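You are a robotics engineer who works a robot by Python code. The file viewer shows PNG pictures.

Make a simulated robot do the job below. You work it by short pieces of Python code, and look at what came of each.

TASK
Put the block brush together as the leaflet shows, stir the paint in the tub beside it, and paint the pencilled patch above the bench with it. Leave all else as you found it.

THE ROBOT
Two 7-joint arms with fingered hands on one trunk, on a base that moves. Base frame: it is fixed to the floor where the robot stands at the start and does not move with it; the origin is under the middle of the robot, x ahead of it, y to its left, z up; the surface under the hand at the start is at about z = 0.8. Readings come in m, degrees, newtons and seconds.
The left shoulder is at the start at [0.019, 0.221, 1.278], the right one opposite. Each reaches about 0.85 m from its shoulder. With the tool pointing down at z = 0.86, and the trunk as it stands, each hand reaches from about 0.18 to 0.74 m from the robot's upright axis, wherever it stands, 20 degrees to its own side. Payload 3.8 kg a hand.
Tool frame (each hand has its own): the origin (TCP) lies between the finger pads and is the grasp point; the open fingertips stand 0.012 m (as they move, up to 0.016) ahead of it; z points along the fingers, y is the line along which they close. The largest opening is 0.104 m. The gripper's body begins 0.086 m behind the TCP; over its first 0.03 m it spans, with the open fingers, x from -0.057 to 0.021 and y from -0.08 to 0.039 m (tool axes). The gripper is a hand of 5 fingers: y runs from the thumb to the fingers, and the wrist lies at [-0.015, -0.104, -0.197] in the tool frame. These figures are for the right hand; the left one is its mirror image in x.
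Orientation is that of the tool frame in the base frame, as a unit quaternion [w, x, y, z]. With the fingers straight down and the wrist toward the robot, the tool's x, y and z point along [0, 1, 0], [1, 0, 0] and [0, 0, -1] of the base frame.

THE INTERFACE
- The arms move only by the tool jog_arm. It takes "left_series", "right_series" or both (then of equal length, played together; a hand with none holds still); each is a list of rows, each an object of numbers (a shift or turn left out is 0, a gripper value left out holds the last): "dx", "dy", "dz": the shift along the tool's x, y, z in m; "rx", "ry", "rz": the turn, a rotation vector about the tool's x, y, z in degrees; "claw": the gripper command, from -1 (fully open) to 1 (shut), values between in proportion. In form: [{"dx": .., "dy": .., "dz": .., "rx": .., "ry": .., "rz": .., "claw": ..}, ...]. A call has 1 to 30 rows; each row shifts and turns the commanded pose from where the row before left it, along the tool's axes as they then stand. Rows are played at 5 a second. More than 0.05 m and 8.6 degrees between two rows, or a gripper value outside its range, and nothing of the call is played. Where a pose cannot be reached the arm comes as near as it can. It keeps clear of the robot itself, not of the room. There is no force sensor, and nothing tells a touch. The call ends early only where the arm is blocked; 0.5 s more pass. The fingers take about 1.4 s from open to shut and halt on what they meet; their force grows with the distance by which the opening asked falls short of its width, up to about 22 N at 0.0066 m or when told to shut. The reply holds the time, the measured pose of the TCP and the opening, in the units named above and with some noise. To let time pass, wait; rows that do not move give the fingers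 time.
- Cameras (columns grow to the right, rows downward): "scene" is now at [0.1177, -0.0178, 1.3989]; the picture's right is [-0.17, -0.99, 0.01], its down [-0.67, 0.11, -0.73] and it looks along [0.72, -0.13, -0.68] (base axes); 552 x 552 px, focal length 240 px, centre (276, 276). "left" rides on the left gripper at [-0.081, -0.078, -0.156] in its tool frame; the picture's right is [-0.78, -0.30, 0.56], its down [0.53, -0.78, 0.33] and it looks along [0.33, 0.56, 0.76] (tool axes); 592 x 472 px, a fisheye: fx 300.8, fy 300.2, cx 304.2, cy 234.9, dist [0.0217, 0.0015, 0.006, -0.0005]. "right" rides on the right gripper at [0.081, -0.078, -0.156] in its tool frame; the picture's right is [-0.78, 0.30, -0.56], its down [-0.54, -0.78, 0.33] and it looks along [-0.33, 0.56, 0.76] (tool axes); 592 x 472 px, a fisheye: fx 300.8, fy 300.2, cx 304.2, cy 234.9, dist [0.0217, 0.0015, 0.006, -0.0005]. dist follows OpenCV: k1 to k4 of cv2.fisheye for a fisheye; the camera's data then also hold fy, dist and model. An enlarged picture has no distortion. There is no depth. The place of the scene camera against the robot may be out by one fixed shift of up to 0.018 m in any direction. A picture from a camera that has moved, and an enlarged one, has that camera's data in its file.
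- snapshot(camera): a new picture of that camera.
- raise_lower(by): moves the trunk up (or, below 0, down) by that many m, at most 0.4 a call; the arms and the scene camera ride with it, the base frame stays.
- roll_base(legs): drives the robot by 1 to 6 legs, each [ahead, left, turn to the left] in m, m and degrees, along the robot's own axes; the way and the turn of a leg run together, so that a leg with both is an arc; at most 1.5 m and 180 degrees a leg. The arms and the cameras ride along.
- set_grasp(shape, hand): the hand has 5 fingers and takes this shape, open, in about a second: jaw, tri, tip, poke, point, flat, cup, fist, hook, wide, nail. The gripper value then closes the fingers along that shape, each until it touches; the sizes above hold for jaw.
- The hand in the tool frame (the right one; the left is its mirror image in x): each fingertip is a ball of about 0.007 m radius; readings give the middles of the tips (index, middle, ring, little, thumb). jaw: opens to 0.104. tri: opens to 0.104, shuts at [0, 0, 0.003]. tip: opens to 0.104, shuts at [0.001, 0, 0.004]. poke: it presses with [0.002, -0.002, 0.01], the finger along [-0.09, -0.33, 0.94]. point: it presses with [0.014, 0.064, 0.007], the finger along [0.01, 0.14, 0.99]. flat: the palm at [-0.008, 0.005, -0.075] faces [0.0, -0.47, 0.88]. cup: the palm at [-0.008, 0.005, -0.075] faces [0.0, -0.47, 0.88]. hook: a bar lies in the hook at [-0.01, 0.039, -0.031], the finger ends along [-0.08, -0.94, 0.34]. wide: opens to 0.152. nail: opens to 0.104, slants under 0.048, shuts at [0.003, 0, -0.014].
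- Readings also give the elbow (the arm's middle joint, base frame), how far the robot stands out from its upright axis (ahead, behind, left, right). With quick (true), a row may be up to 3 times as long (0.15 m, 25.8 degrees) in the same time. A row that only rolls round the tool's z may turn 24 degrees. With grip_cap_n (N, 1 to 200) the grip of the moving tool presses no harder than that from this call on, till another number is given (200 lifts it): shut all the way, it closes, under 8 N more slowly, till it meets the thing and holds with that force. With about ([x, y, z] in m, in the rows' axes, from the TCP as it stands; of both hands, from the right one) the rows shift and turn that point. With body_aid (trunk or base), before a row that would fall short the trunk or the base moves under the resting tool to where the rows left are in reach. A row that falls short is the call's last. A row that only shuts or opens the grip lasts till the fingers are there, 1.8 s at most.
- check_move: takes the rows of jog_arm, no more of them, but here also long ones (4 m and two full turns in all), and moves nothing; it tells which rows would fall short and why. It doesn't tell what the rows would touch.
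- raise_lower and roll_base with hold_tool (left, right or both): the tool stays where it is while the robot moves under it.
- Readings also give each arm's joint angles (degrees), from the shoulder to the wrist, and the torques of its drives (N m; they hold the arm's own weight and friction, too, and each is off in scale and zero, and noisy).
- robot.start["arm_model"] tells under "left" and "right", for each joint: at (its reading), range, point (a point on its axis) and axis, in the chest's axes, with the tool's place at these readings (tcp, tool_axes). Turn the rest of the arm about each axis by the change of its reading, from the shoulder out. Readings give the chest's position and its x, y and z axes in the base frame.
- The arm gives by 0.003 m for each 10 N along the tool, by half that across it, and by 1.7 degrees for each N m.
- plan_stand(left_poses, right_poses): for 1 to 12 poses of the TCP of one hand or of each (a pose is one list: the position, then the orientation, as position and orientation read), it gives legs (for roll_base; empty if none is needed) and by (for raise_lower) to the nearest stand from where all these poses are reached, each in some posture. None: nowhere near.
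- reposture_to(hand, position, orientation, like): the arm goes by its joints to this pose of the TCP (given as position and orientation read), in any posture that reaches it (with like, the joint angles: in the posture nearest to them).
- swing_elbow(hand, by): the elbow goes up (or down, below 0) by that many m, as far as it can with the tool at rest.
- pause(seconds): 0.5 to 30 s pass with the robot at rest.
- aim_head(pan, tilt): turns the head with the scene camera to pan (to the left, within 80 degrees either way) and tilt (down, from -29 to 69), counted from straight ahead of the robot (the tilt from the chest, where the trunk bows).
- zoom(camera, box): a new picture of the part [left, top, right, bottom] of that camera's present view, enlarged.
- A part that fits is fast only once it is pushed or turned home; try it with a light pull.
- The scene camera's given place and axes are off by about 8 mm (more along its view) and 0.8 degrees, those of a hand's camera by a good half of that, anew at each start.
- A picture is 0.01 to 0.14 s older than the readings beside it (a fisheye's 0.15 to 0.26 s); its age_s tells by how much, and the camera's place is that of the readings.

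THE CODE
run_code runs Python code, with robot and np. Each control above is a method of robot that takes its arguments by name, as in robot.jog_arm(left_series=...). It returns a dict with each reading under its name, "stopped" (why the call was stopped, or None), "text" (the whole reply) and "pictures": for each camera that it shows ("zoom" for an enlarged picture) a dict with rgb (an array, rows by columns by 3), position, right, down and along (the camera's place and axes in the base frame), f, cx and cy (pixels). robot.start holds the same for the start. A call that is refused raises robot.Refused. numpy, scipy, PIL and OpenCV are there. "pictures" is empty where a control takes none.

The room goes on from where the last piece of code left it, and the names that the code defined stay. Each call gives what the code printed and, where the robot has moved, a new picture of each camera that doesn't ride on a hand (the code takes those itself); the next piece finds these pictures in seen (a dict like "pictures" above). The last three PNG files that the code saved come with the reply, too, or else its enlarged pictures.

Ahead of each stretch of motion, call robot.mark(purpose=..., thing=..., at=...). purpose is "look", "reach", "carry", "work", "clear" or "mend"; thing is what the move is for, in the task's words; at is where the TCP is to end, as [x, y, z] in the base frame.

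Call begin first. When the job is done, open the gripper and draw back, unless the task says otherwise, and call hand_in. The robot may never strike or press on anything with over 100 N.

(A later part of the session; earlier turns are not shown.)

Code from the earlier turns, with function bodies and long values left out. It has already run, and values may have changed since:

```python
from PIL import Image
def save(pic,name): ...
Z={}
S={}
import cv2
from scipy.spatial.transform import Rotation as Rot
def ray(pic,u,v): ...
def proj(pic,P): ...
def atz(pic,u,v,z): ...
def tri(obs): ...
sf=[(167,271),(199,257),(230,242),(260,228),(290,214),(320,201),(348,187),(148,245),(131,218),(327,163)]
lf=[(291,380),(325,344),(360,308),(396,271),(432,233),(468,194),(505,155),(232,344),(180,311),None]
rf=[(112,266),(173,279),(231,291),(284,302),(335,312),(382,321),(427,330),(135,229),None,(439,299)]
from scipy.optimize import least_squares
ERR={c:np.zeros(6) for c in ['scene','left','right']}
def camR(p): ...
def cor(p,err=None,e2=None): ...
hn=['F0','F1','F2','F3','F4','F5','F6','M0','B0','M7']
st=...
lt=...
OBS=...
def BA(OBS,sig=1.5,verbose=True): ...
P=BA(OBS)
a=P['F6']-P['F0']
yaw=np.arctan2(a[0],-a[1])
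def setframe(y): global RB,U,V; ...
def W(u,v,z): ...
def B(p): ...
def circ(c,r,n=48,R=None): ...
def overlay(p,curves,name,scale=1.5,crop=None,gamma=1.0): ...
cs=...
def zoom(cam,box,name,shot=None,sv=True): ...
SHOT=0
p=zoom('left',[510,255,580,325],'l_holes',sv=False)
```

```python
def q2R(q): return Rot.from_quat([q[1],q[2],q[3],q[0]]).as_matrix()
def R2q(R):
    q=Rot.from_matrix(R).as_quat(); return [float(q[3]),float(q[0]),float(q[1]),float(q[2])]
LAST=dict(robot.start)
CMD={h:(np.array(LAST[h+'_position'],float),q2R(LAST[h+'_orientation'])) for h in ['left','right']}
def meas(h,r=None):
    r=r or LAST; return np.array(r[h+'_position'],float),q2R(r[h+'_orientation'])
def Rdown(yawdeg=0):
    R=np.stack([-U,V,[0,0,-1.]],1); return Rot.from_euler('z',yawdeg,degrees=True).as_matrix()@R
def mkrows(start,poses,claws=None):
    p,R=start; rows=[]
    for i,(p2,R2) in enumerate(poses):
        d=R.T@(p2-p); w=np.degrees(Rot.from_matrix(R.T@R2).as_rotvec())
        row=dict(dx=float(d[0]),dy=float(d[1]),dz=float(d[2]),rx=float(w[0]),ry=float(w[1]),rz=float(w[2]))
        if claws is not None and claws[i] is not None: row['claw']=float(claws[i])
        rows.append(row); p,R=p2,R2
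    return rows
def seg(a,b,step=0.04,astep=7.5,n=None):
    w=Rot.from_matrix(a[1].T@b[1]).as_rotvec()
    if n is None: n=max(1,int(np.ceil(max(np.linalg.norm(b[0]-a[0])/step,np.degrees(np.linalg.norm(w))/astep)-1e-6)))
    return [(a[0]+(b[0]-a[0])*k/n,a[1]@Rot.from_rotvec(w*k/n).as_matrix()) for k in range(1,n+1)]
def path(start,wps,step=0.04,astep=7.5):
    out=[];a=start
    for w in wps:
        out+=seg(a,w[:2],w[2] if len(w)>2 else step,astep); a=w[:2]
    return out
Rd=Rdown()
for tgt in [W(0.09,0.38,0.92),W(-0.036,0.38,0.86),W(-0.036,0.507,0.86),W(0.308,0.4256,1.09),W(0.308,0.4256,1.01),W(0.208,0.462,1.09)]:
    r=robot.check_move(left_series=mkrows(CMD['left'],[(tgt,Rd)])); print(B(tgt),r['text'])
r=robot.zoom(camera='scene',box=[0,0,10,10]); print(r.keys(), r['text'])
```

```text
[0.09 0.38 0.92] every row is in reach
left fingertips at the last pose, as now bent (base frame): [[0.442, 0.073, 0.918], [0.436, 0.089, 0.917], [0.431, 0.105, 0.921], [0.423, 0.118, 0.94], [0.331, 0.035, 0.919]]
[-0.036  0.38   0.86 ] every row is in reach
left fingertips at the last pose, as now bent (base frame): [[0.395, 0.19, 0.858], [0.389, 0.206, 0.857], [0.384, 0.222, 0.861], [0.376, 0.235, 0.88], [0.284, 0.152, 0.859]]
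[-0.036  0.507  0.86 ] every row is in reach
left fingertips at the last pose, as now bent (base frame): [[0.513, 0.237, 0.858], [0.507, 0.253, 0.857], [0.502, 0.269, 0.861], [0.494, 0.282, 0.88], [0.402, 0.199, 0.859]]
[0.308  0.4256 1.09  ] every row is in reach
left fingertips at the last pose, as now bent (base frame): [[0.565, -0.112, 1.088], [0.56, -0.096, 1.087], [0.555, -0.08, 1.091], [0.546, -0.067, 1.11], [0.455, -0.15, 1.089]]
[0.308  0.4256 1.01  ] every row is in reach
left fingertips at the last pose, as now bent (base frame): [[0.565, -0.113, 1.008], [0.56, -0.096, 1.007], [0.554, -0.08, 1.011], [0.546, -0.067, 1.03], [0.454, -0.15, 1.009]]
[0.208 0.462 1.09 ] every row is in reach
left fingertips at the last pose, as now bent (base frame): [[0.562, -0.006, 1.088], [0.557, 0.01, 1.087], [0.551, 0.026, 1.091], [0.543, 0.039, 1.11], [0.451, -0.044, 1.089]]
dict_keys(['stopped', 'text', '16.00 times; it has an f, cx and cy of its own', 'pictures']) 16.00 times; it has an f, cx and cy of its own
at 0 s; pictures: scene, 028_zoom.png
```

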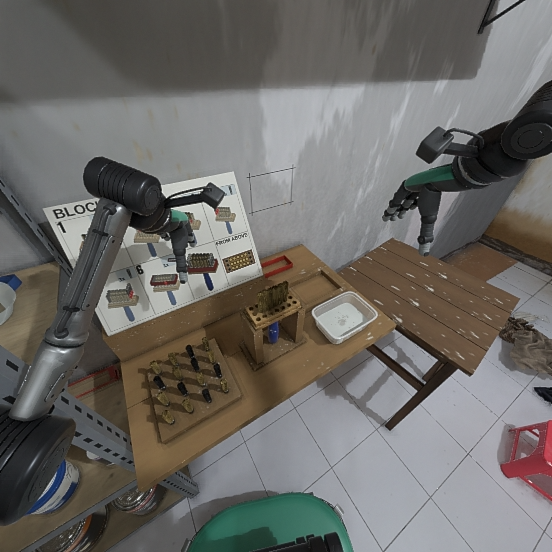

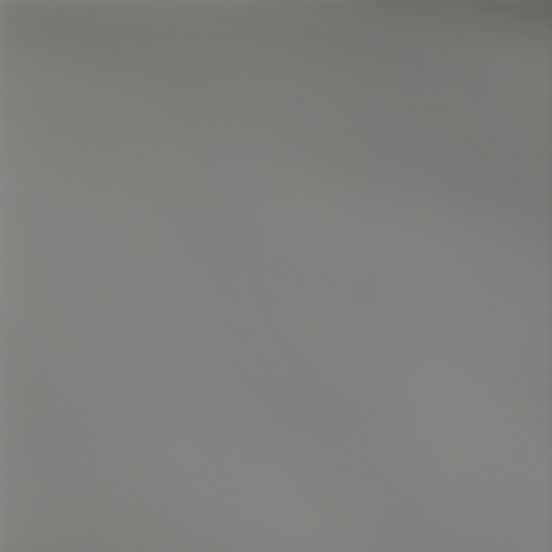

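```python
sc=cor(S['scene'])
foot=atz(sc,192,492,0); print('rack foot',foot,B(foot)); print(proj(sc,[foot+[0,0,z] for z in (0.4,0.8,1.0,1.2)]))
LOG=[]
def jog(left=None,right=None,lc=None,rc=None,**kw):
    global LAST,SHOT
    a={}
    if left is not None: a['left_series']=mkrows(CMD['left'],left,lc)
    if right is not None: a['right_series']=mkrows(CMD['right'],right,rc)
    r=robot.jog_arm(**a,**kw); LAST=r; SHOT+=1
    for h,ps in (('left',left),('right',right)):
        if ps is not None:
            CMD[h]=ps[-1]; p,R=meas(h)
            LOG.append((h,ps[-1],(p,R)))
            print(h,'at',B(p),'err mm',B(p-ps[-1][0])*1e3,'deg',np.degrees(B(Rot.from_matrix(R@ps[-1][1].T).as_rotvec())).round(2),'w',r[h+'_gripper_width'],'t',r['time_s'])
    if r['stopped']: print('STOPPED',r['stopped'],r['text'])
    return r
def cw(w): return float(np.clip(1-w/0.052,-1,1))
def mark(p,t,at): robot.mark(purpose=p,thing=t,at=[float(x) for x in at])
def snap(c,name=None):
    p=robot.snapshot(camera=c)['pictures'][c]; p['cam']=c;p['shot']=c+str(SHOT); S[p['shot']]=p
    if name: save(p,name+'.png')
    return p
mark('reach','light tuft',W(0.0902,0.38,0.86))
r=robot.set_grasp(shape='tip',hand='left'); LAST=r; print(r['left_fingertips'],r['left_gripper_width'])
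ps=path(CMD['left'],[(W(0.0902,0.38,0.97),Rd)],step=0.035)
r=jog(left=ps,lc=list(np.linspace(-1,cw(0.032),len(ps)+1)[1:]))
print(r['text'])
snap('left','l1');
```

```text
rack foot [0.3233 0.316  0.    ] [-0.1732  0.4176  0.    ]
[[163.1799 476.5336]
 [103.3906 444.4476]
 [ 40.5531 410.7257]
 [-95.2488 337.8473]]
[[-0.0012, 0.058, 0.0033], [0.0092, -0.0045, -0.0421], [0.0251, -0.0075, -0.0498], [0.0357, -0.0088, -0.055], [-0.0005, -0.0588, 0.0007]] 0.1034
left at [0.0902 0.3778 0.9707] err mm [ 0.0044 -2.158   0.7   ] deg [-0.16  0.03  0.2 ] w 0.035 t 2.6
time_s: 2.6
left_position: [0.3843, 0.0567, 0.9707]
left_orientation: [-0.001, 0.559, 0.829, -0.001]
left_gripper_width: 0.035
left_shape: tip
left_fingertips: [[-0.0011, 0.0159, 0.0012], [0.0094, -0.0037, -0.0488], [0.0245, -0.007, -0.0558], [0.0361, -0.0077, -0.062], [-0.0011, -0.0233, 0.0021]]
left_joint angles: [18.3, 13.5, -45.7, 124.4, -13.6, -111.3, 61.4]
left_joint torques: [10.09, -1.42, 3.09, 5.78, -0.51, 0.39, -0.38]
left_elbow: [0.1197, 0.2702, 1.0072]
right_position: [0.4757, -0.3273, 1.1637]
right_orientation: [-0.001, 0.707, 0.707, 0.0]
right_gripper_width: 0.1037
right_shape: jaw
right_fingertips: [[0.0051, 0.0575, 0.0024], [-0.0109, 0.0592, 0.0044], [-0.0277, 0.0593, 0.0001], [-0.0428, 0.0571, -0.0183], [-0.0003, -0.0591, 0.0017]]
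right_joint angles: [-11.9, 113.3, 17.8, 115.6, 88.9, -52.3, 39.8]
right_joint torques: [11.19, 9.16, 8.24, -2.59, -0.49, 0.57, 0.17]
right_elbow: [0.0786, -0.4865, 1.3916]
left joints allow a turn about the tool's z of: [270.0, -20.0]
trunk travel left (down, up): [-0.35, 0.107]
robot x, y, heading: [-0.0022, 0.0004, 0.1]
stands out: [0.551, 0.316, 0.341, 0.563]
chest position: [-0.0204, -0.0009, 1.2794]
chest axes: [[0.9995, 0.0, -0.0314], [0.0, 1.0, 0.0002], [0.0314, -0.0003, 0.9995]]
head pan, tilt: [-9.6, 40.9]
at 3 s; pictures: scene, l1.png
```

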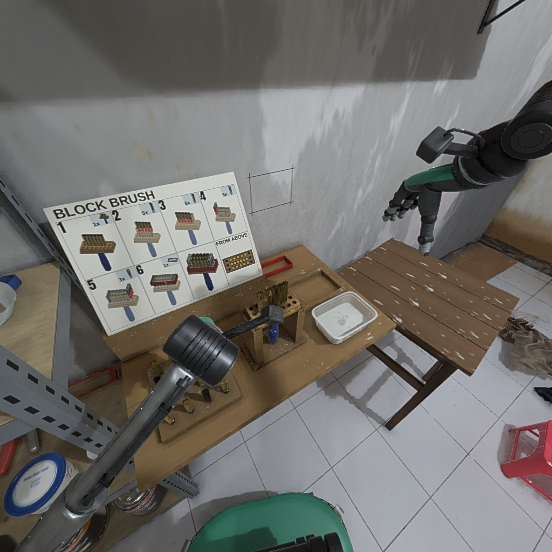

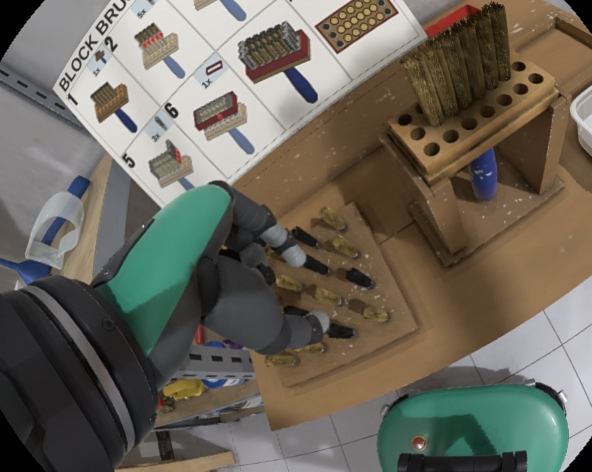

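```python
zoom('scene',[45,180,175,310],'s_leaf12')
zoom('left',[385,0,565,180],'l1_block')
zoom('left',[250,195,430,375],'l1_tray');
```

```text
at 3 s; pictures: s_leaf12.png, l1_block.png, l1_tray.png
```

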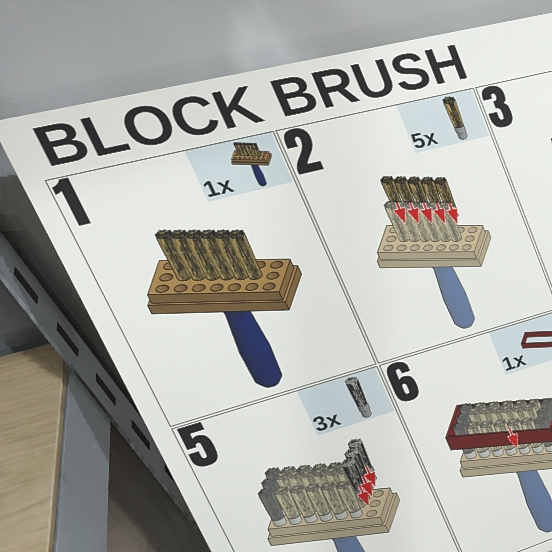

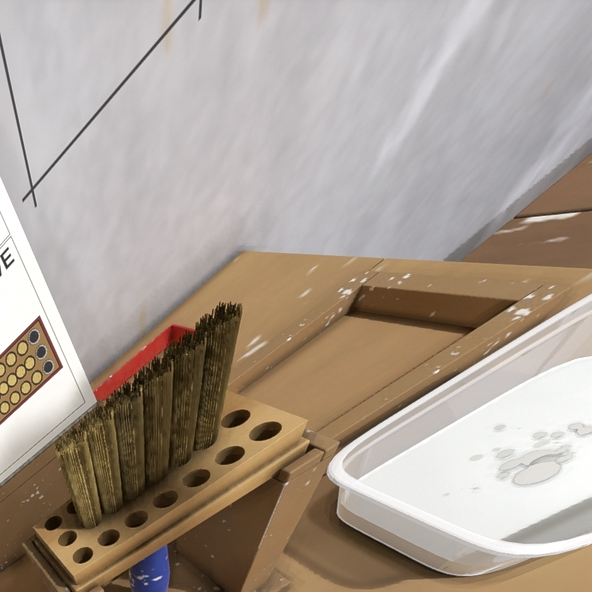

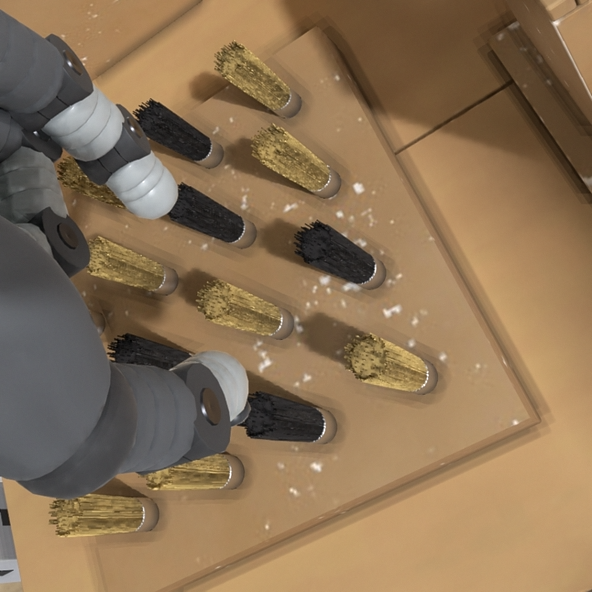

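```python
def cur(cam):
    k=cam+str(SHOT)
    return S[k] if k in S else snap(cam)
def look(cam,Pw,half,name=None,N=600,up=(0,0,1.)):
    """virtual pinhole looking straight at Pw; returned in the camera's *uncorrected* frame so cor() applies to it"""
    s=cur(cam); q=cor(s); Pw=np.array(Pw,float)
    a=Pw-q['position']; D=np.linalg.norm(a); a/=D
    rt=np.cross(a,up); rt/=np.linalg.norm(rt); dn=np.cross(a,rt)
    cs=[Pw+half*(i*rt+j*dn) for i in(-1,0,1) for j in(-1,0,1)]
    uv=proj(q,cs); lo=np.floor(uv.min(0))-1; hi=np.ceil(uv.max(0))+1
    Hh,Ww=s['rgb'].shape[:2]; lo=np.maximum(lo,0); hi=np.minimum(hi,[Ww,Hh])
    z=zoom(cam,[*lo,*hi],'tmp',sv=False)
    Rv=np.stack([rt,dn,a],1); Rc=camR(q); M=Rc.T@Rv
    f=(N/2)*D/half; c0=(N-1)/2
    Kv=np.array([[f,0,c0],[0,f,c0],[0,0,1]]); Kz=np.array([[z['f'],0,z['cx']-PIXOFF],[0,z['f'],z['cy']-PIXOFF],[0,0,1]])
    im=cv2.warpPerspective(z['rgb'],Kz@M@np.linalg.inv(Kv),(N,N),flags=cv2.INTER_CUBIC|cv2.WARP_INVERSE_MAP)
    v=dict(rgb=im,position=z['position'],right=z['right'],down=z['down'],along=z['along'],M=M,f=f,cx=c0,cy=c0,cam=cam,shot=z['shot'],virt=True,zoomf=z['f'])
    if name: Z[name]=v; save(v,name+'.png')
    return v
PIXOFF=0.0
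_ray,_proj=ray,proj
def ray(p,u,v):
    if 'M' not in p: return _ray(p,u,v)
    d=camR(p)@p['M']@np.array([(u-p['cx'])/p['f'],(v-p['cy'])/p['f'],1]); return np.array(p['position'],float),d/np.linalg.norm(d)
def proj(p,Pw):
    if 'M' not in p: return _proj(p,Pw)
    c=(np.atleast_2d(np.array(Pw,float))-p['position'])@camR(p)@p['M']
    return np.stack([p['f']*c[:,0]/c[:,2]+p['cx'],p['f']*c[:,1]/c[:,2]+p['cy']],1)
def tips(h,r=None):
    r=r or LAST; p,R=meas(h,r); return p+np.array(r[h+'_fingertips'])@R.T
def ball(pic,c,r=0.007):
    a=c-cor(pic)['position']; a/=np.linalg.norm(a); x=np.cross(a,[0.3,0.1,1]); x/=np.linalg.norm(x)
    return circ(c,r,R=np.stack([x,np.cross(a,x),a],1))
t=tips('left'); tcp=meas('left')[0]
v=look('left',tcp,0.045); overlay(v,[ball(v,t[0]),ball(v,t[4])],'o1',scale=1)
snap('right','r1')
v=look('left',P['F3']+[0,0,0.01],0.07,'l1_blk'); overlay(v,[circ(P[n],0.0058) for n in hn],'o3',scale=1.3);
```

```text
at 3 s; pictures: r1.png, l1_blk.png, o3.png
```

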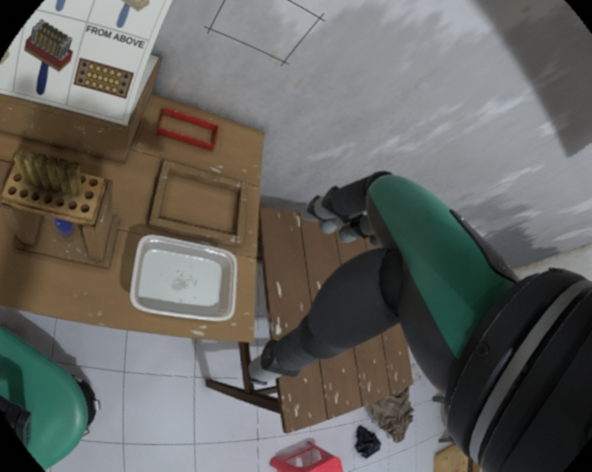

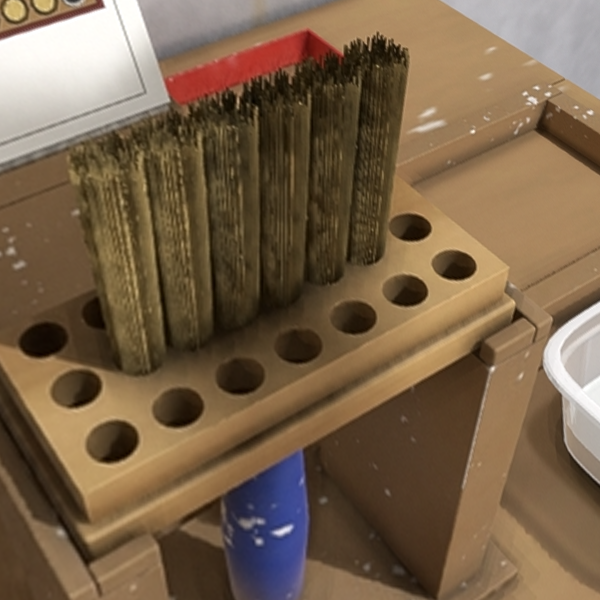

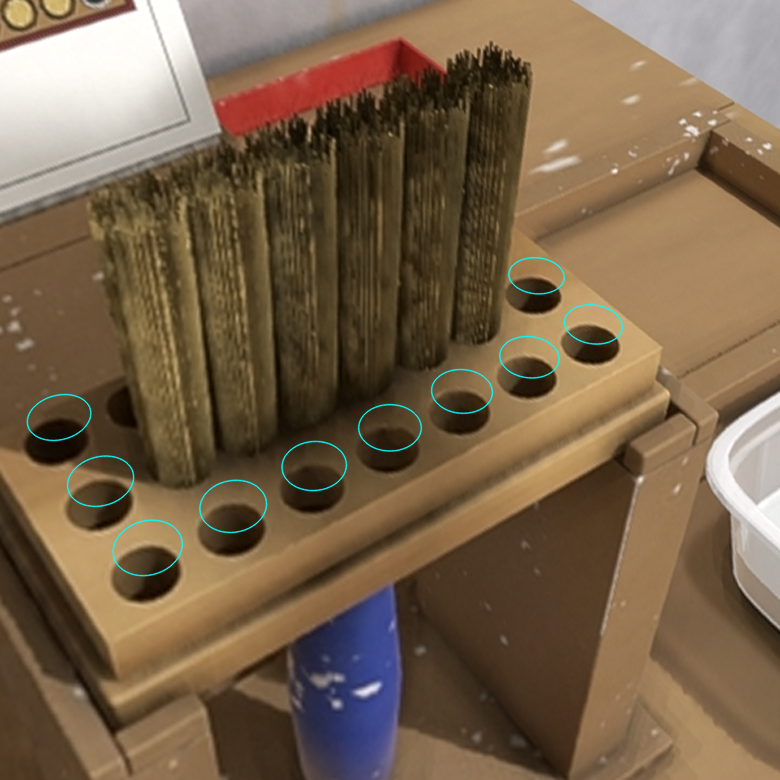

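```python
from scipy.ndimage import map_coordinates, gaussian_filter
def campose2tcp(p,h='left'):
    return None
s=S['left1']; p,R=meas('left'); print('cam in tool',R.T@(s['position']-p), 'start:',meas('left',robot.start)[1].T@(S['left']['position']-meas('left',robot.start)[0]))
print(R.T@camR(s)); print(meas('left',robot.start)[1].T@camR(S['left']))
def fit_hole(pic,c,r=0.0058,rng=0.0022,iters=3):
    q=cor(pic); g=gaussian_filter(np.log(pic['rgb'].astype(float).mean(2)+12),1.0); c=np.array(c,float)
    th=np.linspace(0,2*np.pi,48,endpoint=False); D=np.stack([np.cos(th),np.sin(th),0*th],1)
    for it in range(iters):
        rs=np.linspace(r-rng,r+rng,45); pts=[]
        for d in D:
            uv=proj(q,c+rs[:,None]*d); val=map_coordinates(g,[uv[:,1],uv[:,0]],order=1,mode='nearest')
            val=np.exp(val); gr=np.gradient(val); k=int(np.argmax(gr[1:-1]))+1
            den=gr[k-1]-2*gr[k]+gr[k+1]; o=0.5*(gr[k-1]-gr[k+1])/den if den<0 else 0
            pts.append((c+(rs[k]+np.clip(o,-1,1)*(rs[1]-rs[0]))*d)[:2])
        pts=np.array(pts)
        s=least_squares(lambda x:(np.linalg.norm(pts-x[:2]*1e-3,axis=1)*1e3-x[2]),[c[0]*1e3,c[1]*1e3,r*1e3],loss='cauchy',f_scale=0.12)
        c[:2]=s.x[:2]*1e-3; rr=s.x[2]*1e-3; rng=max(rng*0.6,0.0008)
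    inl=float(np.mean(np.abs(s.fun)<0.25))
    return c,rr,inl,proj(q,c)[0]
guess={'F0':(112,441),'F1':(177,407),'F2':(240,375),'F3':(298,345),'F4':(353,317),'F5':(405,290),'F6':(454,264),'M0':(75,388),'B0':(43,339),'M7':(410,227)}
v=Z['l1_blk']
OBS=[o for o in OBS if o[0] not in hn]
for pic in [v,Z['s_blk'],Z['l_block'],Z['r_block']]:
    for n in hn:
        if (pic is Z['l_block'] and n=='M7') or (pic is Z['r_block'] and n=='B0'): continue
        c0=atz(cor(v),*guess[n],P[n][2]) if pic is v else P[n]
        c,rr,inl,uv=fit_hole(pic,c0); print(pic['shot'],n,round(rr*1e3,2),round(inl,2),end=' | ')
        if inl>0.6: OBS.append((n,pic,*uv))
    print()
lt1={'T03':(232,57),'T13':(268,143),'T23':(313,241),'T33':(365,356),'T02':(150,113),'T22':(213,297),'T11':(98,256),'T30':(62,515)}
for n,uv in lt1.items(): OBS.append((n,Z['l1_tray'],*uv))
OBS+=[('trayFR',Z['l1_tray'],535,420),('trayBR',Z['l1_tray'],319,27),('patchBL',Z['l1_block'],33,188),('benchBR',Z['l1_block'],243,251),('bandBR',Z['l1_block'],172,325),('frameBRi',Z['l1_block'],364,285)]
P=BA(OBS)
a=P['F6']-P['F0']; print(np.degrees(np.arctan2(a[0],-a[1])))
for n in P: print(n,B(P[n]))
```

```text
cam in tool [-0.0818 -0.0778 -0.1563] start: [-0.0814 -0.0782 -0.1575]
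[[-0.7766  0.5343  0.3337]
 [-0.296  -0.7771  0.5554]
 [ 0.556   0.3326  0.7617]]
[[-0.7772  0.5342  0.3325]
 [-0.2976 -0.7776  0.5538]
 [ 0.5545  0.3315  0.7633]]
left1 F0 5.75 1.0 | left1 F1 5.74 1.0 | left1 F2 5.71 0.88 | left1 F3 5.72 0.79 | left1 F4 5.71 0.96 | left1 F5 5.77 1.0 | left1 F6 5.77 1.0 | left1 M0 5.74 0.98 | left1 B0 5.73 0.98 | left1 M7 5.75 1.0 | 
scene0 F0 5.95 1.0 | scene0 F1 5.92 1.0 | scene0 F2 5.8 0.88 | scene0 F3 5.92 0.77 | scene0 F4 5.89 0.96 | scene0 F5 5.94 0.98 | scene0 F6 5.99 0.98 | scene0 M0 5.93 1.0 | scene0 B0 5.95 1.0 | scene0 M7 5.97 1.0 | 
left0 F0 5.93 1.0 | left0 F1 5.91 0.98 | left0 F2 5.85 0.92 | left0 F3 5.86 0.9 | left0 F4 5.94 0.98 | left0 F5 5.93 1.0 | left0 F6 5.95 1.0 | left0 M0 5.91 0.98 | left0 B0 5.93 0.92 | 
right0 F0 5.88 1.0 | right0 F1 5.88 0.94 | right0 F2 5.85 0.85 | right0 F3 5.61 0.58 | right0 F4 5.75 0.9 | right0 F5 5.84 0.96 | right0 F6 5.86 0.96 | right0 M0 5.93 0.92 | right0 M7 5.91 0.92 | 
{'scene': array([-0.0014, -0.0126, -0.0015, -0.0087,  0.0001, -0.0003]), 'left': array([-0.0002,  0.0055, -0.0031, -0.0037,  0.0072,  0.0035]), 'right': array([ 0.0002,  0.0075, -0.0002, -0.0109,  0.0009, -0.0015])} rms 0.726861840110265
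21.588230270698244
B0 [0.2066 0.4551 0.9531]
F0 [0.2066 0.4181 0.9536]
F1 [0.2234 0.418  0.9536]
F2 [0.2402 0.4179 0.9535]
F3 [0.2569 0.4178 0.9536]
F4 [0.274  0.4179 0.9532]
F5 [0.2907 0.4178 0.9534]
F6 [0.3075 0.4177 0.9533]
M0 [0.2066 0.4366 0.9533]
M7 [0.3076 0.4362 0.9529]
T00 [-0.0426  0.5008  0.8532]
T01 [0.0005 0.5014 0.8517]
T02 [0.044  0.5011 0.8535]
T03 [0.0868 0.4997 0.8546]
T10 [-0.0433  0.4583  0.8541]
T11 [0.0004 0.4574 0.8535]
T12 [0.0433 0.4579 0.8538]
T13 [0.0858 0.4577 0.8536]
T20 [-0.0425  0.4134  0.857 ]
T21 [0.0004 0.4144 0.8561]
T22 [0.0432 0.415  0.8553]
T23 [0.0858 0.4148 0.8544]
T30 [-0.0428  0.3711  0.8577]
T31 [0.0002 0.3712 0.858 ]
T32 [0.0432 0.3713 0.8582]
T33 [0.086  0.3712 0.8564]
bandBR [0.4975 0.749  0.7984]
bandFR [0.495  0.6858 0.804 ]
benchBR [0.6257 0.8027 0.7746]
benchFR [0.6242 0.2915 0.7783]
frameBRi [0.572  0.6013 0.7979]
frameFRi [0.569  0.4904 0.8043]
leafBR [0.3177 0.5968 0.8994]
leafTR [0.3182 0.7492 1.1653]
patchBL [0.3931 0.808  0.9912]
patchBR [0.5536 0.8005 0.9956]
patchTL [0.3887 0.797  1.1211]
patchTR [0.5533 0.7995 1.1184]
trayBR [0.113  0.5297 0.7966]
trayFL [-0.0721  0.3453  0.8037]
trayFR [0.1129 0.3425 0.7986]
at 3 s; pictures: none, as the robot has not moved
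```

```python
ps=[robot.snapshot(camera='left') for i in range(6)]
print(ps[0].keys(), ps[0]['text'])
for r in ps: 
    p=r['pictures']['left']; print(p['position'],p['along'],p['right'],p['age_s'])
print(S['left1']['position'],S['left1']['along'])
print(Z['l1_blk']['position'],Z['l1_tray']['position'])
t=tips('left'); tcp=meas('left')[0]
v=look('left',tcp,0.045); overlay(v,[ball(v,t[0]),ball(v,t[4])],'o1',scale=1.2);
```

```text
dict_keys(['stopped', 'text', 'taken', 'pictures']) taken
[ 0.3433 -0.0482  1.1272] [ 0.3877  0.5171 -0.763 ] [ 0.0152 -0.8313 -0.5556] 0.23
[ 0.3433 -0.0482  1.1272] [ 0.3877  0.5171 -0.763 ] [ 0.0152 -0.8313 -0.5556] 0.23
[ 0.3433 -0.0482  1.1272] [ 0.3877  0.5171 -0.763 ] [ 0.0152 -0.8313 -0.5556] 0.23
[ 0.3433 -0.0482  1.1272] [ 0.3877  0.5171 -0.763 ] [ 0.0152 -0.8313 -0.5556] 0.23
[ 0.3433 -0.0482  1.1272] [ 0.3877  0.5171 -0.763 ] [ 0.0152 -0.8313 -0.5556] 0.23
[ 0.3433 -0.0482  1.1272] [ 0.3877  0.5171 -0.763 ] [ 0.0152 -0.8313 -0.5556] 0.23
[ 0.3433 -0.0482  1.1272] [ 0.3877  0.5171 -0.763 ]
[ 0.3433 -0.0482  1.1272] [ 0.3433 -0.0482  1.1272]
at 3 s; pictures: o1.png
```

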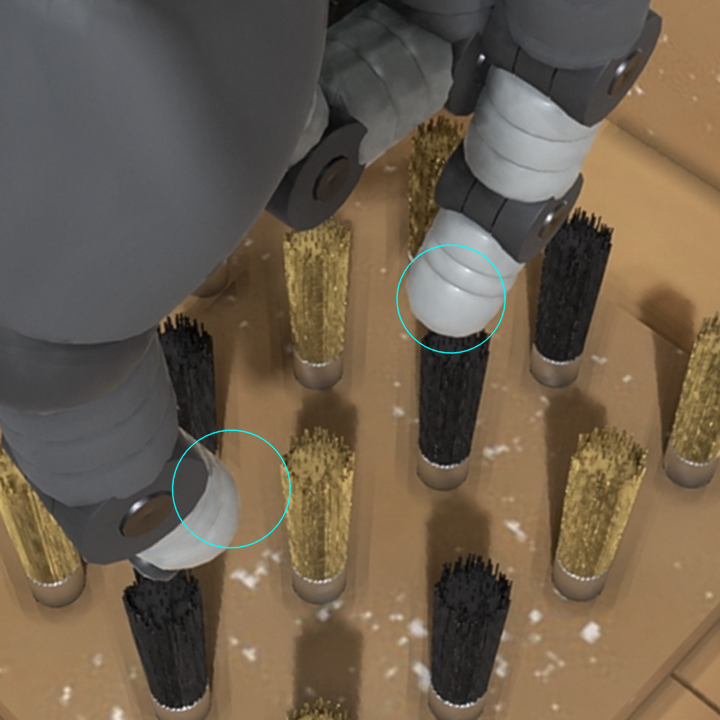

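```python
def wait(s=0.5):
    global LAST,SHOT
    LAST=robot.pause(seconds=s); SHOT+=1; return LAST
r=wait(); print(r['time_s'],r['left_position'],r['left_orientation'],r['left_fingertips'],r['left_gripper_width'],B(meas('left')[0]-CMD['left'][0])*1e3)
s=cur('left'); print(s['position'],s['along'],s['age_s'])
t=tips('left'); tcp=meas('left')[0]
v=look('left',tcp,0.045); overlay(v,[ball(v,t[0]),ball(v,t[4])],'o1',scale=1.2)
v=look('left',P['F3']+[0,0,0.01],0.07,'l2_blk'); overlay(v,[circ(P[n],0.0058) for n in hn],'o3',scale=1.);
```

```text
3.2 [0.3846, 0.0571, 0.9705] [-0.001, 0.56, 0.829, -0.003] [[0.0003, 0.022, 0.0044], [0.009, -0.0045, -0.0482], [0.025, -0.0069, -0.0549], [0.0361, -0.0077, -0.062], [-0.0011, -0.0231, 0.0041]] 0.0278 [-0.2554 -1.7309  0.5   ]
[ 0.3434 -0.0489  1.1267] [ 0.3866  0.5163 -0.7642] 0.242
at 3 s; pictures: scene, o1.png, l2_blk.png, o3.png
```

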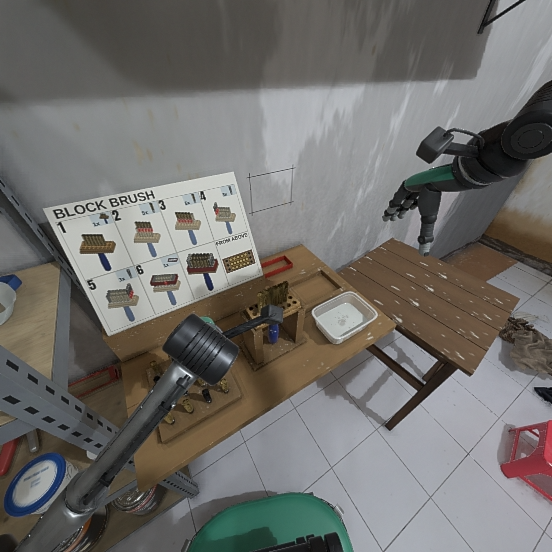

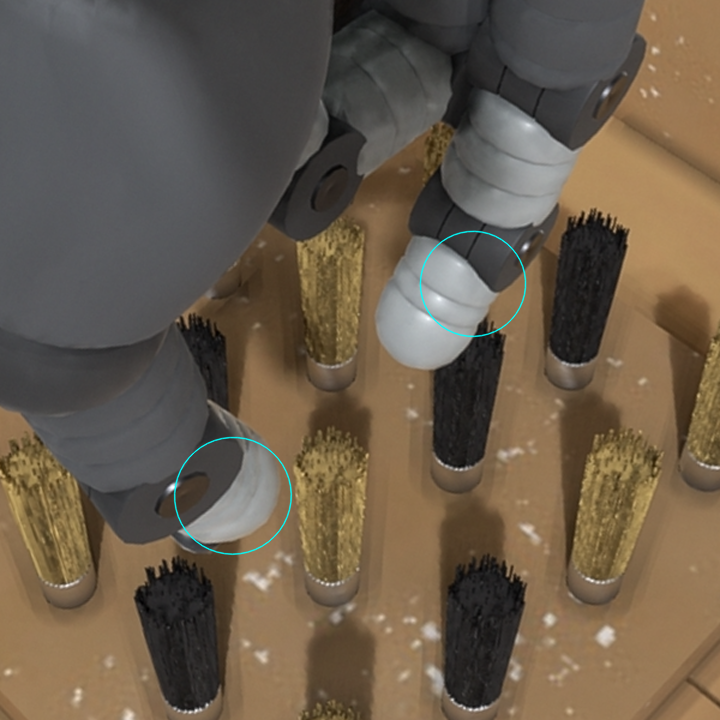

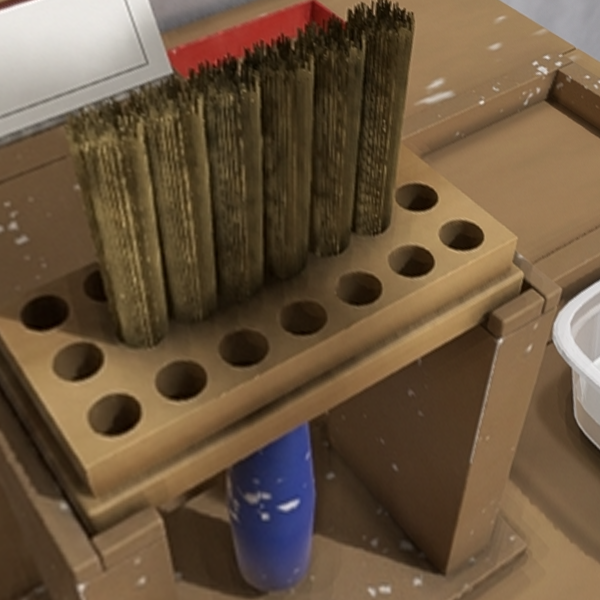

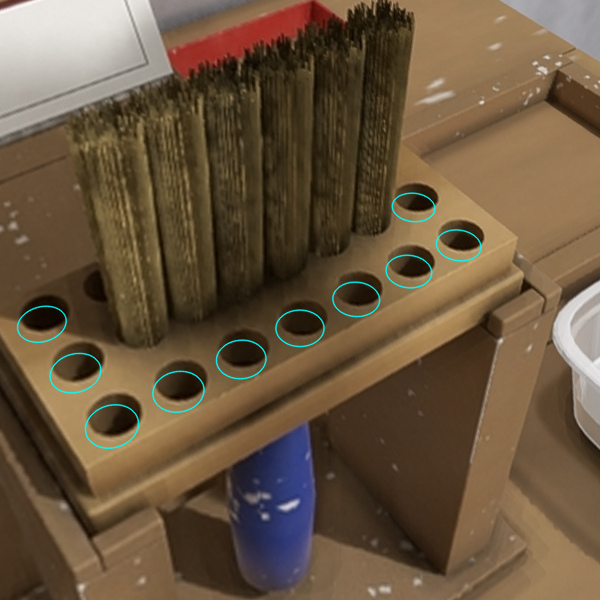

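```python
r=wait(); print(r['time_s'],r['left_position'],r['left_orientation'],r['left_fingertips'],r['left_gripper_width'],B(meas('left')[0]-CMD['left'][0])*1e3)
s=cur('left'); print(s['position'],s['along'],s['age_s'])
t=tips('left'); tcp=meas('left')[0]
v=look('left',tcp,0.045); overlay(v,[ball(v,t[0]),ball(v,t[4])],'o1',scale=1.2); Z['l3_tips']=v
v=look('left',P['F3']+[0,0,0.01],0.07); Z['l3_blk']=v
OBS=[o for o in OBS if o[1]['shot']!='left1']
for n in hn:
    c,rr,inl,uv=fit_hole(v,P[n]+W(0,0.002,0)); print(n,B(c-P[n])*1e3,round(inl,2))
    if inl>0.6: OBS.append((n,v,*uv))
v=look('left',W(0.05,0.43,0.83),0.09,'l3_tray',N=800)
```

```text
3.7 [0.3848, 0.0571, 0.9706] [-0.001, 0.56, 0.829, -0.003] [[-0.0001, 0.0234, 0.0033], [0.009, -0.0045, -0.0482], [0.025, -0.0069, -0.0549], [0.0361, -0.0077, -0.062], [-0.0001, -0.024, 0.0031]] 0.0304 [-0.1811 -1.5452  0.6   ]
[ 0.3436 -0.0489  1.1267] [ 0.3867  0.5162 -0.7642] 0.254
F0 [1.9384 2.5798 0.    ] 1.0
F1 [2.1573 2.5377 0.    ] 0.98
F2 [2.3574 2.5873 0.    ] 0.94
F3 [2.555  2.2457 0.    ] 0.79
F4 [2.7508 2.6189 0.    ] 0.9
F5 [2.8935 2.596  0.    ] 1.0
F6 [3.0891 2.6231 0.    ] 0.96
M0 [2.0306 2.8541 0.    ] 0.96
B0 [2.0983 2.975  0.    ] 1.0
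M7 [0.6912 4.1266 0.    ] 0.52
at 4 s; pictures: scene, o1.png, l3_tray.png
```

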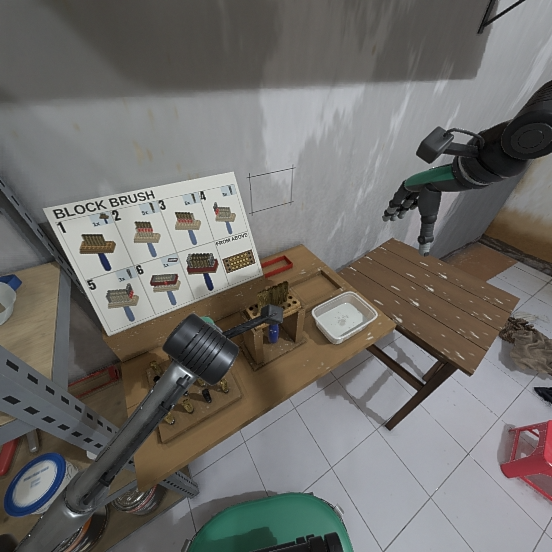

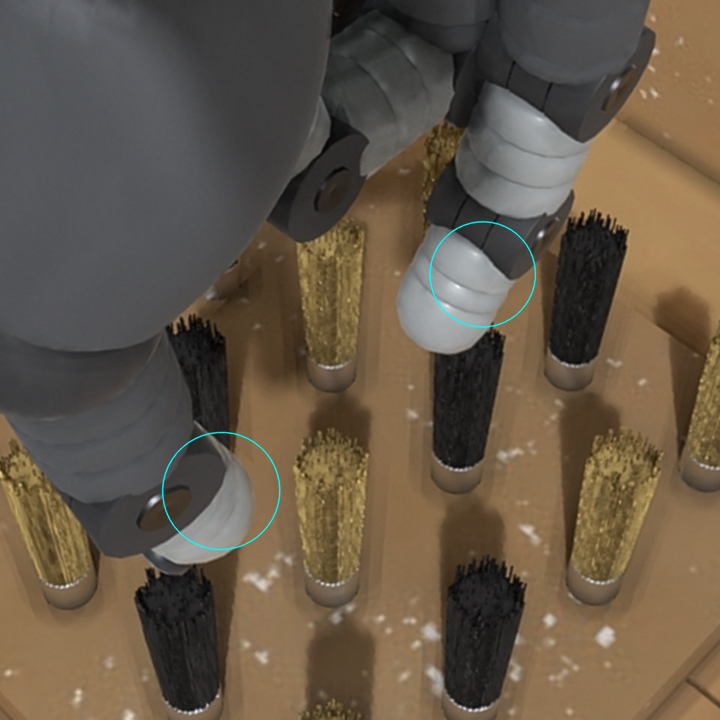

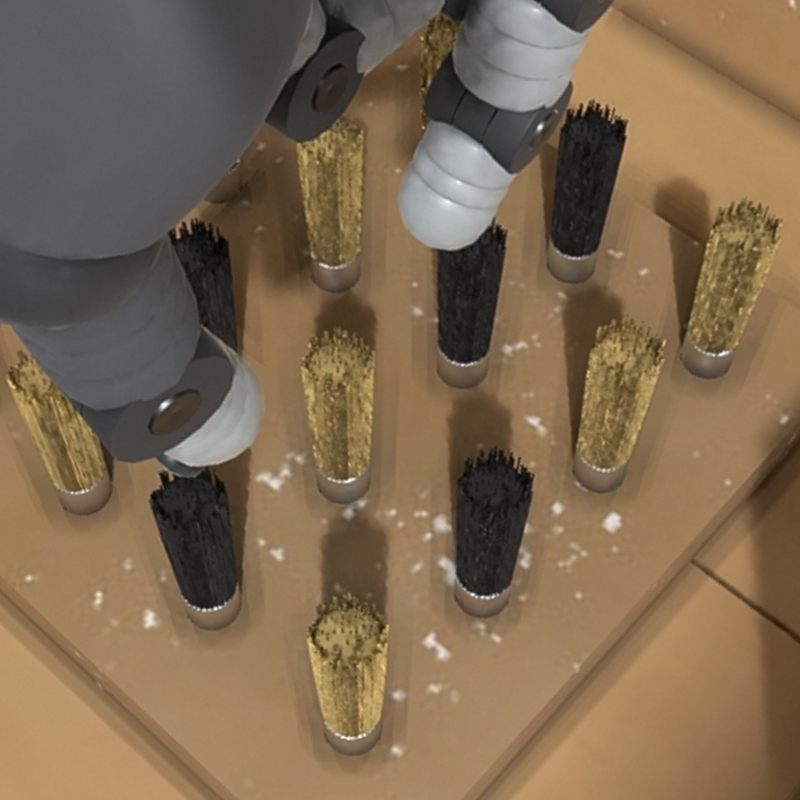

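```python
def ortho(p,u0,u1,v0,v1,z,res=0.0003):
    us=np.arange(u0,u1,res); vs=np.arange(v1,v0,-res); uu,vv=np.meshgrid(us,vs)
    Pw=np.stack([uu.ravel(),vv.ravel(),np.full(uu.size,z)],1)@RB.T
    uv=proj(cor(p),Pw).astype(np.float32)
    return cv2.remap(p['rgb'],uv[:,0].reshape(uu.shape),uv[:,1].reshape(uu.shape),cv2.INTER_CUBIC)
ims=[ortho(p,0.03,0.13,0.33,0.54,0.80,0.0003) for p in [Z['tray'],Z['l_tray'],Z['l3_tray']]]
Image.fromarray(np.concatenate(ims,1)).save('o1.png'); print(ims[0].shape)
```

```text
(701, 334, 3)
at 4 s; pictures: o1.png
```

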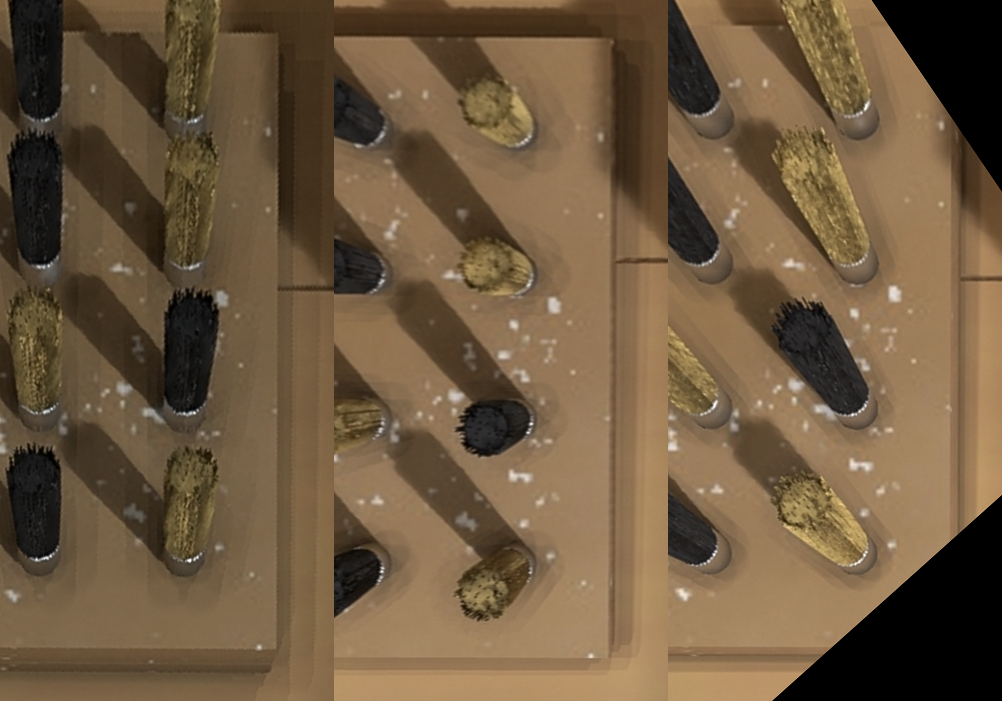

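```python
def centroid(im,x,y,r=6):
    g=im[:,:,2].astype(float)
    for _ in range(3):
        xi,yi=int(round(x)),int(round(y)); w=g[yi-r:yi+r+1,xi-r:xi+r+1]; w=np.clip(w-(np.median(w)+w.max())/2,0,None)
        yy,xx=np.mgrid[-r:r+1,-r:r+1]; x=xi+(w*xx).sum()/w.sum(); y=yi+(w*yy).sum()/w.sum()
    return x,y
sp={'sA':[(222,299),(219,305),(226,293)],'sB':[(268,131),(264,133),(273,126)],'sC':[(219,547),(216,557),(223,545)],'sD':[(252,575),(249,586),(256,573)],'sE':[(124,387),(121,397),(127,385)],'sF':[(93,89),(91,94),(96,83)],'sG':[(12,596),None,(14,594)]}
for n,l in sp.items():
    for im,p,xy in zip(ims,[Z['tray'],Z['l_tray'],Z['l3_tray']],l):
        if xy is None: continue
        x,y=centroid(im,*xy); OBS.append((n,p,*proj(cor(p),W(0.03+x*0.0003,0.54-y*0.0003,0.80))[0]))
TIPOBS=[(Z['l3_tips'],t[0],(445/1.2,307/1.2),1.0e-3),(Z['l3_tips'],t[4],(197/1.2,523/1.2),1.5e-3)]
SE={}
def cor(p,err=None,e2=None):
    e=(ERR[p['cam']]+SE.get(p['shot'],0)) if err is None else err
    R=camR(p); q=dict(p); R2=R@Rot.from_rotvec(e[3:]).as_matrix()
    q['position']=np.array(p['position'])+R@e[:3]; q['right'],q['down'],q['along']=R2[:,0],R2[:,1],R2[:,2]
    return q
def osig(n): return 0.0002 if (n in hn or n[0] in 'sFBM') else 0.0012
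def BA(OBS,verbose=True):
    names=sorted({o[0] for o in OBS}); names=[n for n in names if len({o[1]['shot'] for o in OBS if o[0]==n})>1]
    O=[o for o in OBS if o[0] in names]; cams=['scene','left','right']; shots=sorted({o[1]['shot'] for o in O}); ns=len(shots)
    x0=np.concatenate([ERR[c] for c in cams]+[SE.get(s,np.zeros(6)) for s in shots]+[tri([(cor(o[1]),o[2],o[3]) for o in O if o[0]==n])[0] for n in names])
    pri=np.array([.011,.011,.013,.009,.009,.009]+[.003,.003,.004,.005,.005,.005]*2+([.0003]*3+[.001]*3)*ns); K=len(pri)
    groups={}
    for o in O: groups.setdefault(id(o[1]),[]).append(o)
    G=[]
    for g in groups.values():
        p=g[0][1]; R=camR(p); d=np.array([R.T@ray(p,o[2],o[3])[1] for o in g])
        G.append((p,R,cams.index(p['cam']),shots.index(p['shot']),d,[names.index(o[0]) for o in g],np.array([osig(o[0]) for o in g])))
    def res(p,R,e,d,Pw):
        c=(Pw-p['position']-R@e[:3])@(R@Rot.from_rotvec(e[3:]).as_matrix()); return np.cross(c,d)
    def f(x):
        r=[x[:K]/pri]; Pp=x[K:].reshape(-1,3)
        for p,R,k,j,d,idx,sg in G:
            r.append((res(p,R,x[6*k:6*k+6]+x[18+6*j:24+6*j],d,Pp[idx])/sg[:,None]).ravel())
        for p,Pw,uv,sg in TIPOBS:
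            R=camR(p);k=cams.index(p['cam']); r.append(res(p,R,x[6*k:6*k+6],R.T@ray(p,*uv)[1],Pw)/sg)
        for grp in [[n for n in names if n in hn or n[0]=='B' and len(n)==2],[n for n in names if n[0]=='s']]:
            z=Pp[[names.index(n) for n in grp],2]; r.append((z-z.mean())/0.0002)
        return np.concatenate(r)
    s=least_squares(f,x0,loss='soft_l1',f_scale=2,x_scale=0.001)
    for k,c in enumerate(cams): ERR[c]=s.x[6*k:6*k+6]
    for j,c in enumerate(shots): SE[c]=s.x[18+6*j:24+6*j]
    if verbose:
        for c in cams: print(c,ERR[c]*1e3)
        for c in shots: print(c,SE[c]*1e3)
        print('rms',np.sqrt(np.mean(s.fun[K:]**2)))
        C=np.linalg.inv(s.jac.T@s.jac); print('sd left',np.sqrt(np.diag(C))[6:12]*1e3,'F3',np.sqrt(np.diag(C))[K+3*names.index('F3'):][:3]*1e3)
    return dict(zip(names,s.x[K:].reshape(-1,3)))
P=BA(OBS)
a=P['F6']-P['F0']; print(np.degrees(np.arctan2(a[0],-a[1])))
for n in P: print(n,B(P[n]))
v=Z['l3_tips']; overlay(v,[ball(v,t[0]),ball(v,t[4])],'o1',scale=1.);
```

```text
scene [ -1.224  -15.8456   5.7761  -0.5553  -2.0537  -1.5591]
left [-1.5154  0.7323 -3.4808  1.0069  1.9396 -0.6202]
right [ 1.5423  2.2993  0.7219 -3.1499  2.4365 -0.502 ]
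left0 [-0.0135  0.0926 -0.0777 -0.3183 -0.0237  0.158 ]
left3 [ 0.0304 -0.0926  0.0687  0.3699  0.164  -0.2076]
right0 [ 0.0149  0.0215  0.004  -0.1204  0.0948 -0.0201]
scene0 [-0.0009 -0.0096  0.003  -0.0069 -0.0252 -0.0192]
rms 0.45124250022156615
sd left [0.902  0.9424 2.2952 2.4109 2.3848 2.4809] F3 [1.0491 1.1794 2.4639]
21.68853643304917
B0 [0.2092 0.4599 0.9607]
F0 [0.2092 0.4235 0.9607]
F1 [0.2258 0.4235 0.9607]
F2 [0.2424 0.4233 0.9606]
F3 [0.2591 0.4233 0.9606]
F4 [0.2759 0.4233 0.9606]
F5 [0.2924 0.4233 0.9606]
F6 [0.309  0.4233 0.9606]
M0 [0.2092 0.4417 0.9607]
M7 [0.309  0.4414 0.9607]
T00 [-0.0358  0.5049  0.8615]
T01 [0.0066 0.5057 0.8601]
T02 [0.0495 0.5055 0.8618]
T03 [0.0914 0.5043 0.8623]
T10 [-0.0365  0.4631  0.8621]
T11 [0.007  0.4629 0.8612]
T12 [0.0489 0.463  0.862 ]
T13 [0.0908 0.4632 0.8594]
T20 [-0.0357  0.4189  0.8646]
T21 [0.0067 0.42   0.8639]
T22 [0.0489 0.4207 0.8621]
T23 [0.0909 0.4206 0.8622]
T30 [-0.0357  0.3775  0.8644]
T31 [0.0064 0.3775 0.8654]
T32 [0.0489 0.3776 0.8658]
T33 [0.0907 0.3776 0.8646]
bandBR [0.4948 0.7488 0.814 ]
bandFR [0.4933 0.6887 0.8164]
benchBR [0.6201 0.8016 0.7919]
benchFR [0.6215 0.3008 0.789 ]
frameBRi [0.5693 0.6054 0.8105]
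frameFRi [0.5672 0.4971 0.8143]
leafBR [0.3187 0.6003 0.9088]
leafTR [0.3174 0.7472 1.1722]
patchBL [0.3921 0.8069 1.0015]
patchBR [0.5504 0.8011 1.0055]
patchTL [0.3872 0.7961 1.1289]
patchTR [0.5506 0.8006 1.126 ]
sA [0.1008 0.4544 0.8127]
sB [0.1147 0.5036 0.8127]
sC [0.1004 0.3808 0.8127]
sD [0.11   0.3732 0.8128]
sE [0.0722 0.4273 0.8127]
sF [0.0632 0.5159 0.8127]
sG [0.0401 0.3662 0.8128]
trayBR [0.1178 0.534  0.8089]
trayFL [-0.0653  0.3525  0.8116]
trayFR [0.117  0.35   0.8086]
at 4 s; pictures: o1.png
```

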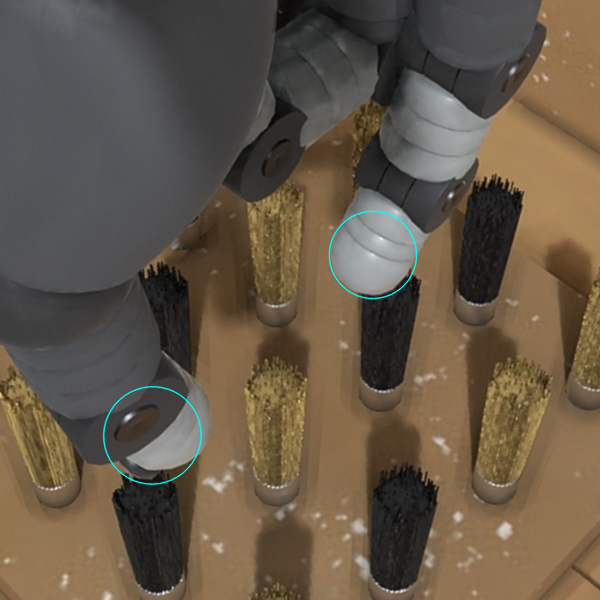

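```python
setframe(np.radians(21.69)); Rd=Rdown()
ZT=0.8127
def tray(i,j): return np.array([-0.0358+0.0422*j,0.5047-0.0423*i])
c=tray(3,3)
v=look('left',W(*c,0.838),0.028)
im1=overlay(v,[(circ(W(*c,ZT),0.0063),(255,0,0)),(circ(W(*c,ZT+0.008),0.0063),(0,255,0)),circ(W(*c,0.862),0.007)],None,scale=1)
c=tray(1,3)
v=look('left',W(*c,0.838),0.028)
im2=overlay(v,[(circ(W(*c,ZT),0.0063),(255,0,0)),(circ(W(*c,ZT+0.008),0.0063),(0,255,0)),circ(W(*c,0.862),0.007)],None,scale=1)
Image.fromarray(np.concatenate([im1,im2],1)).save('o1.png')
v=look('left',W(0.24,0.4416,0.99),0.04)
overlay(v,[(circ(W(0.2258+k*0.01332,0.4416,z),r),col) for k in (0,2) for z,r,col in ((0.9607,0.0055,(255,0,0)),(1.012,0.007,(0,255,255)))],'o2',scale=1.2);
```

```text
at 4 s; pictures: o1.png, o2.png
```

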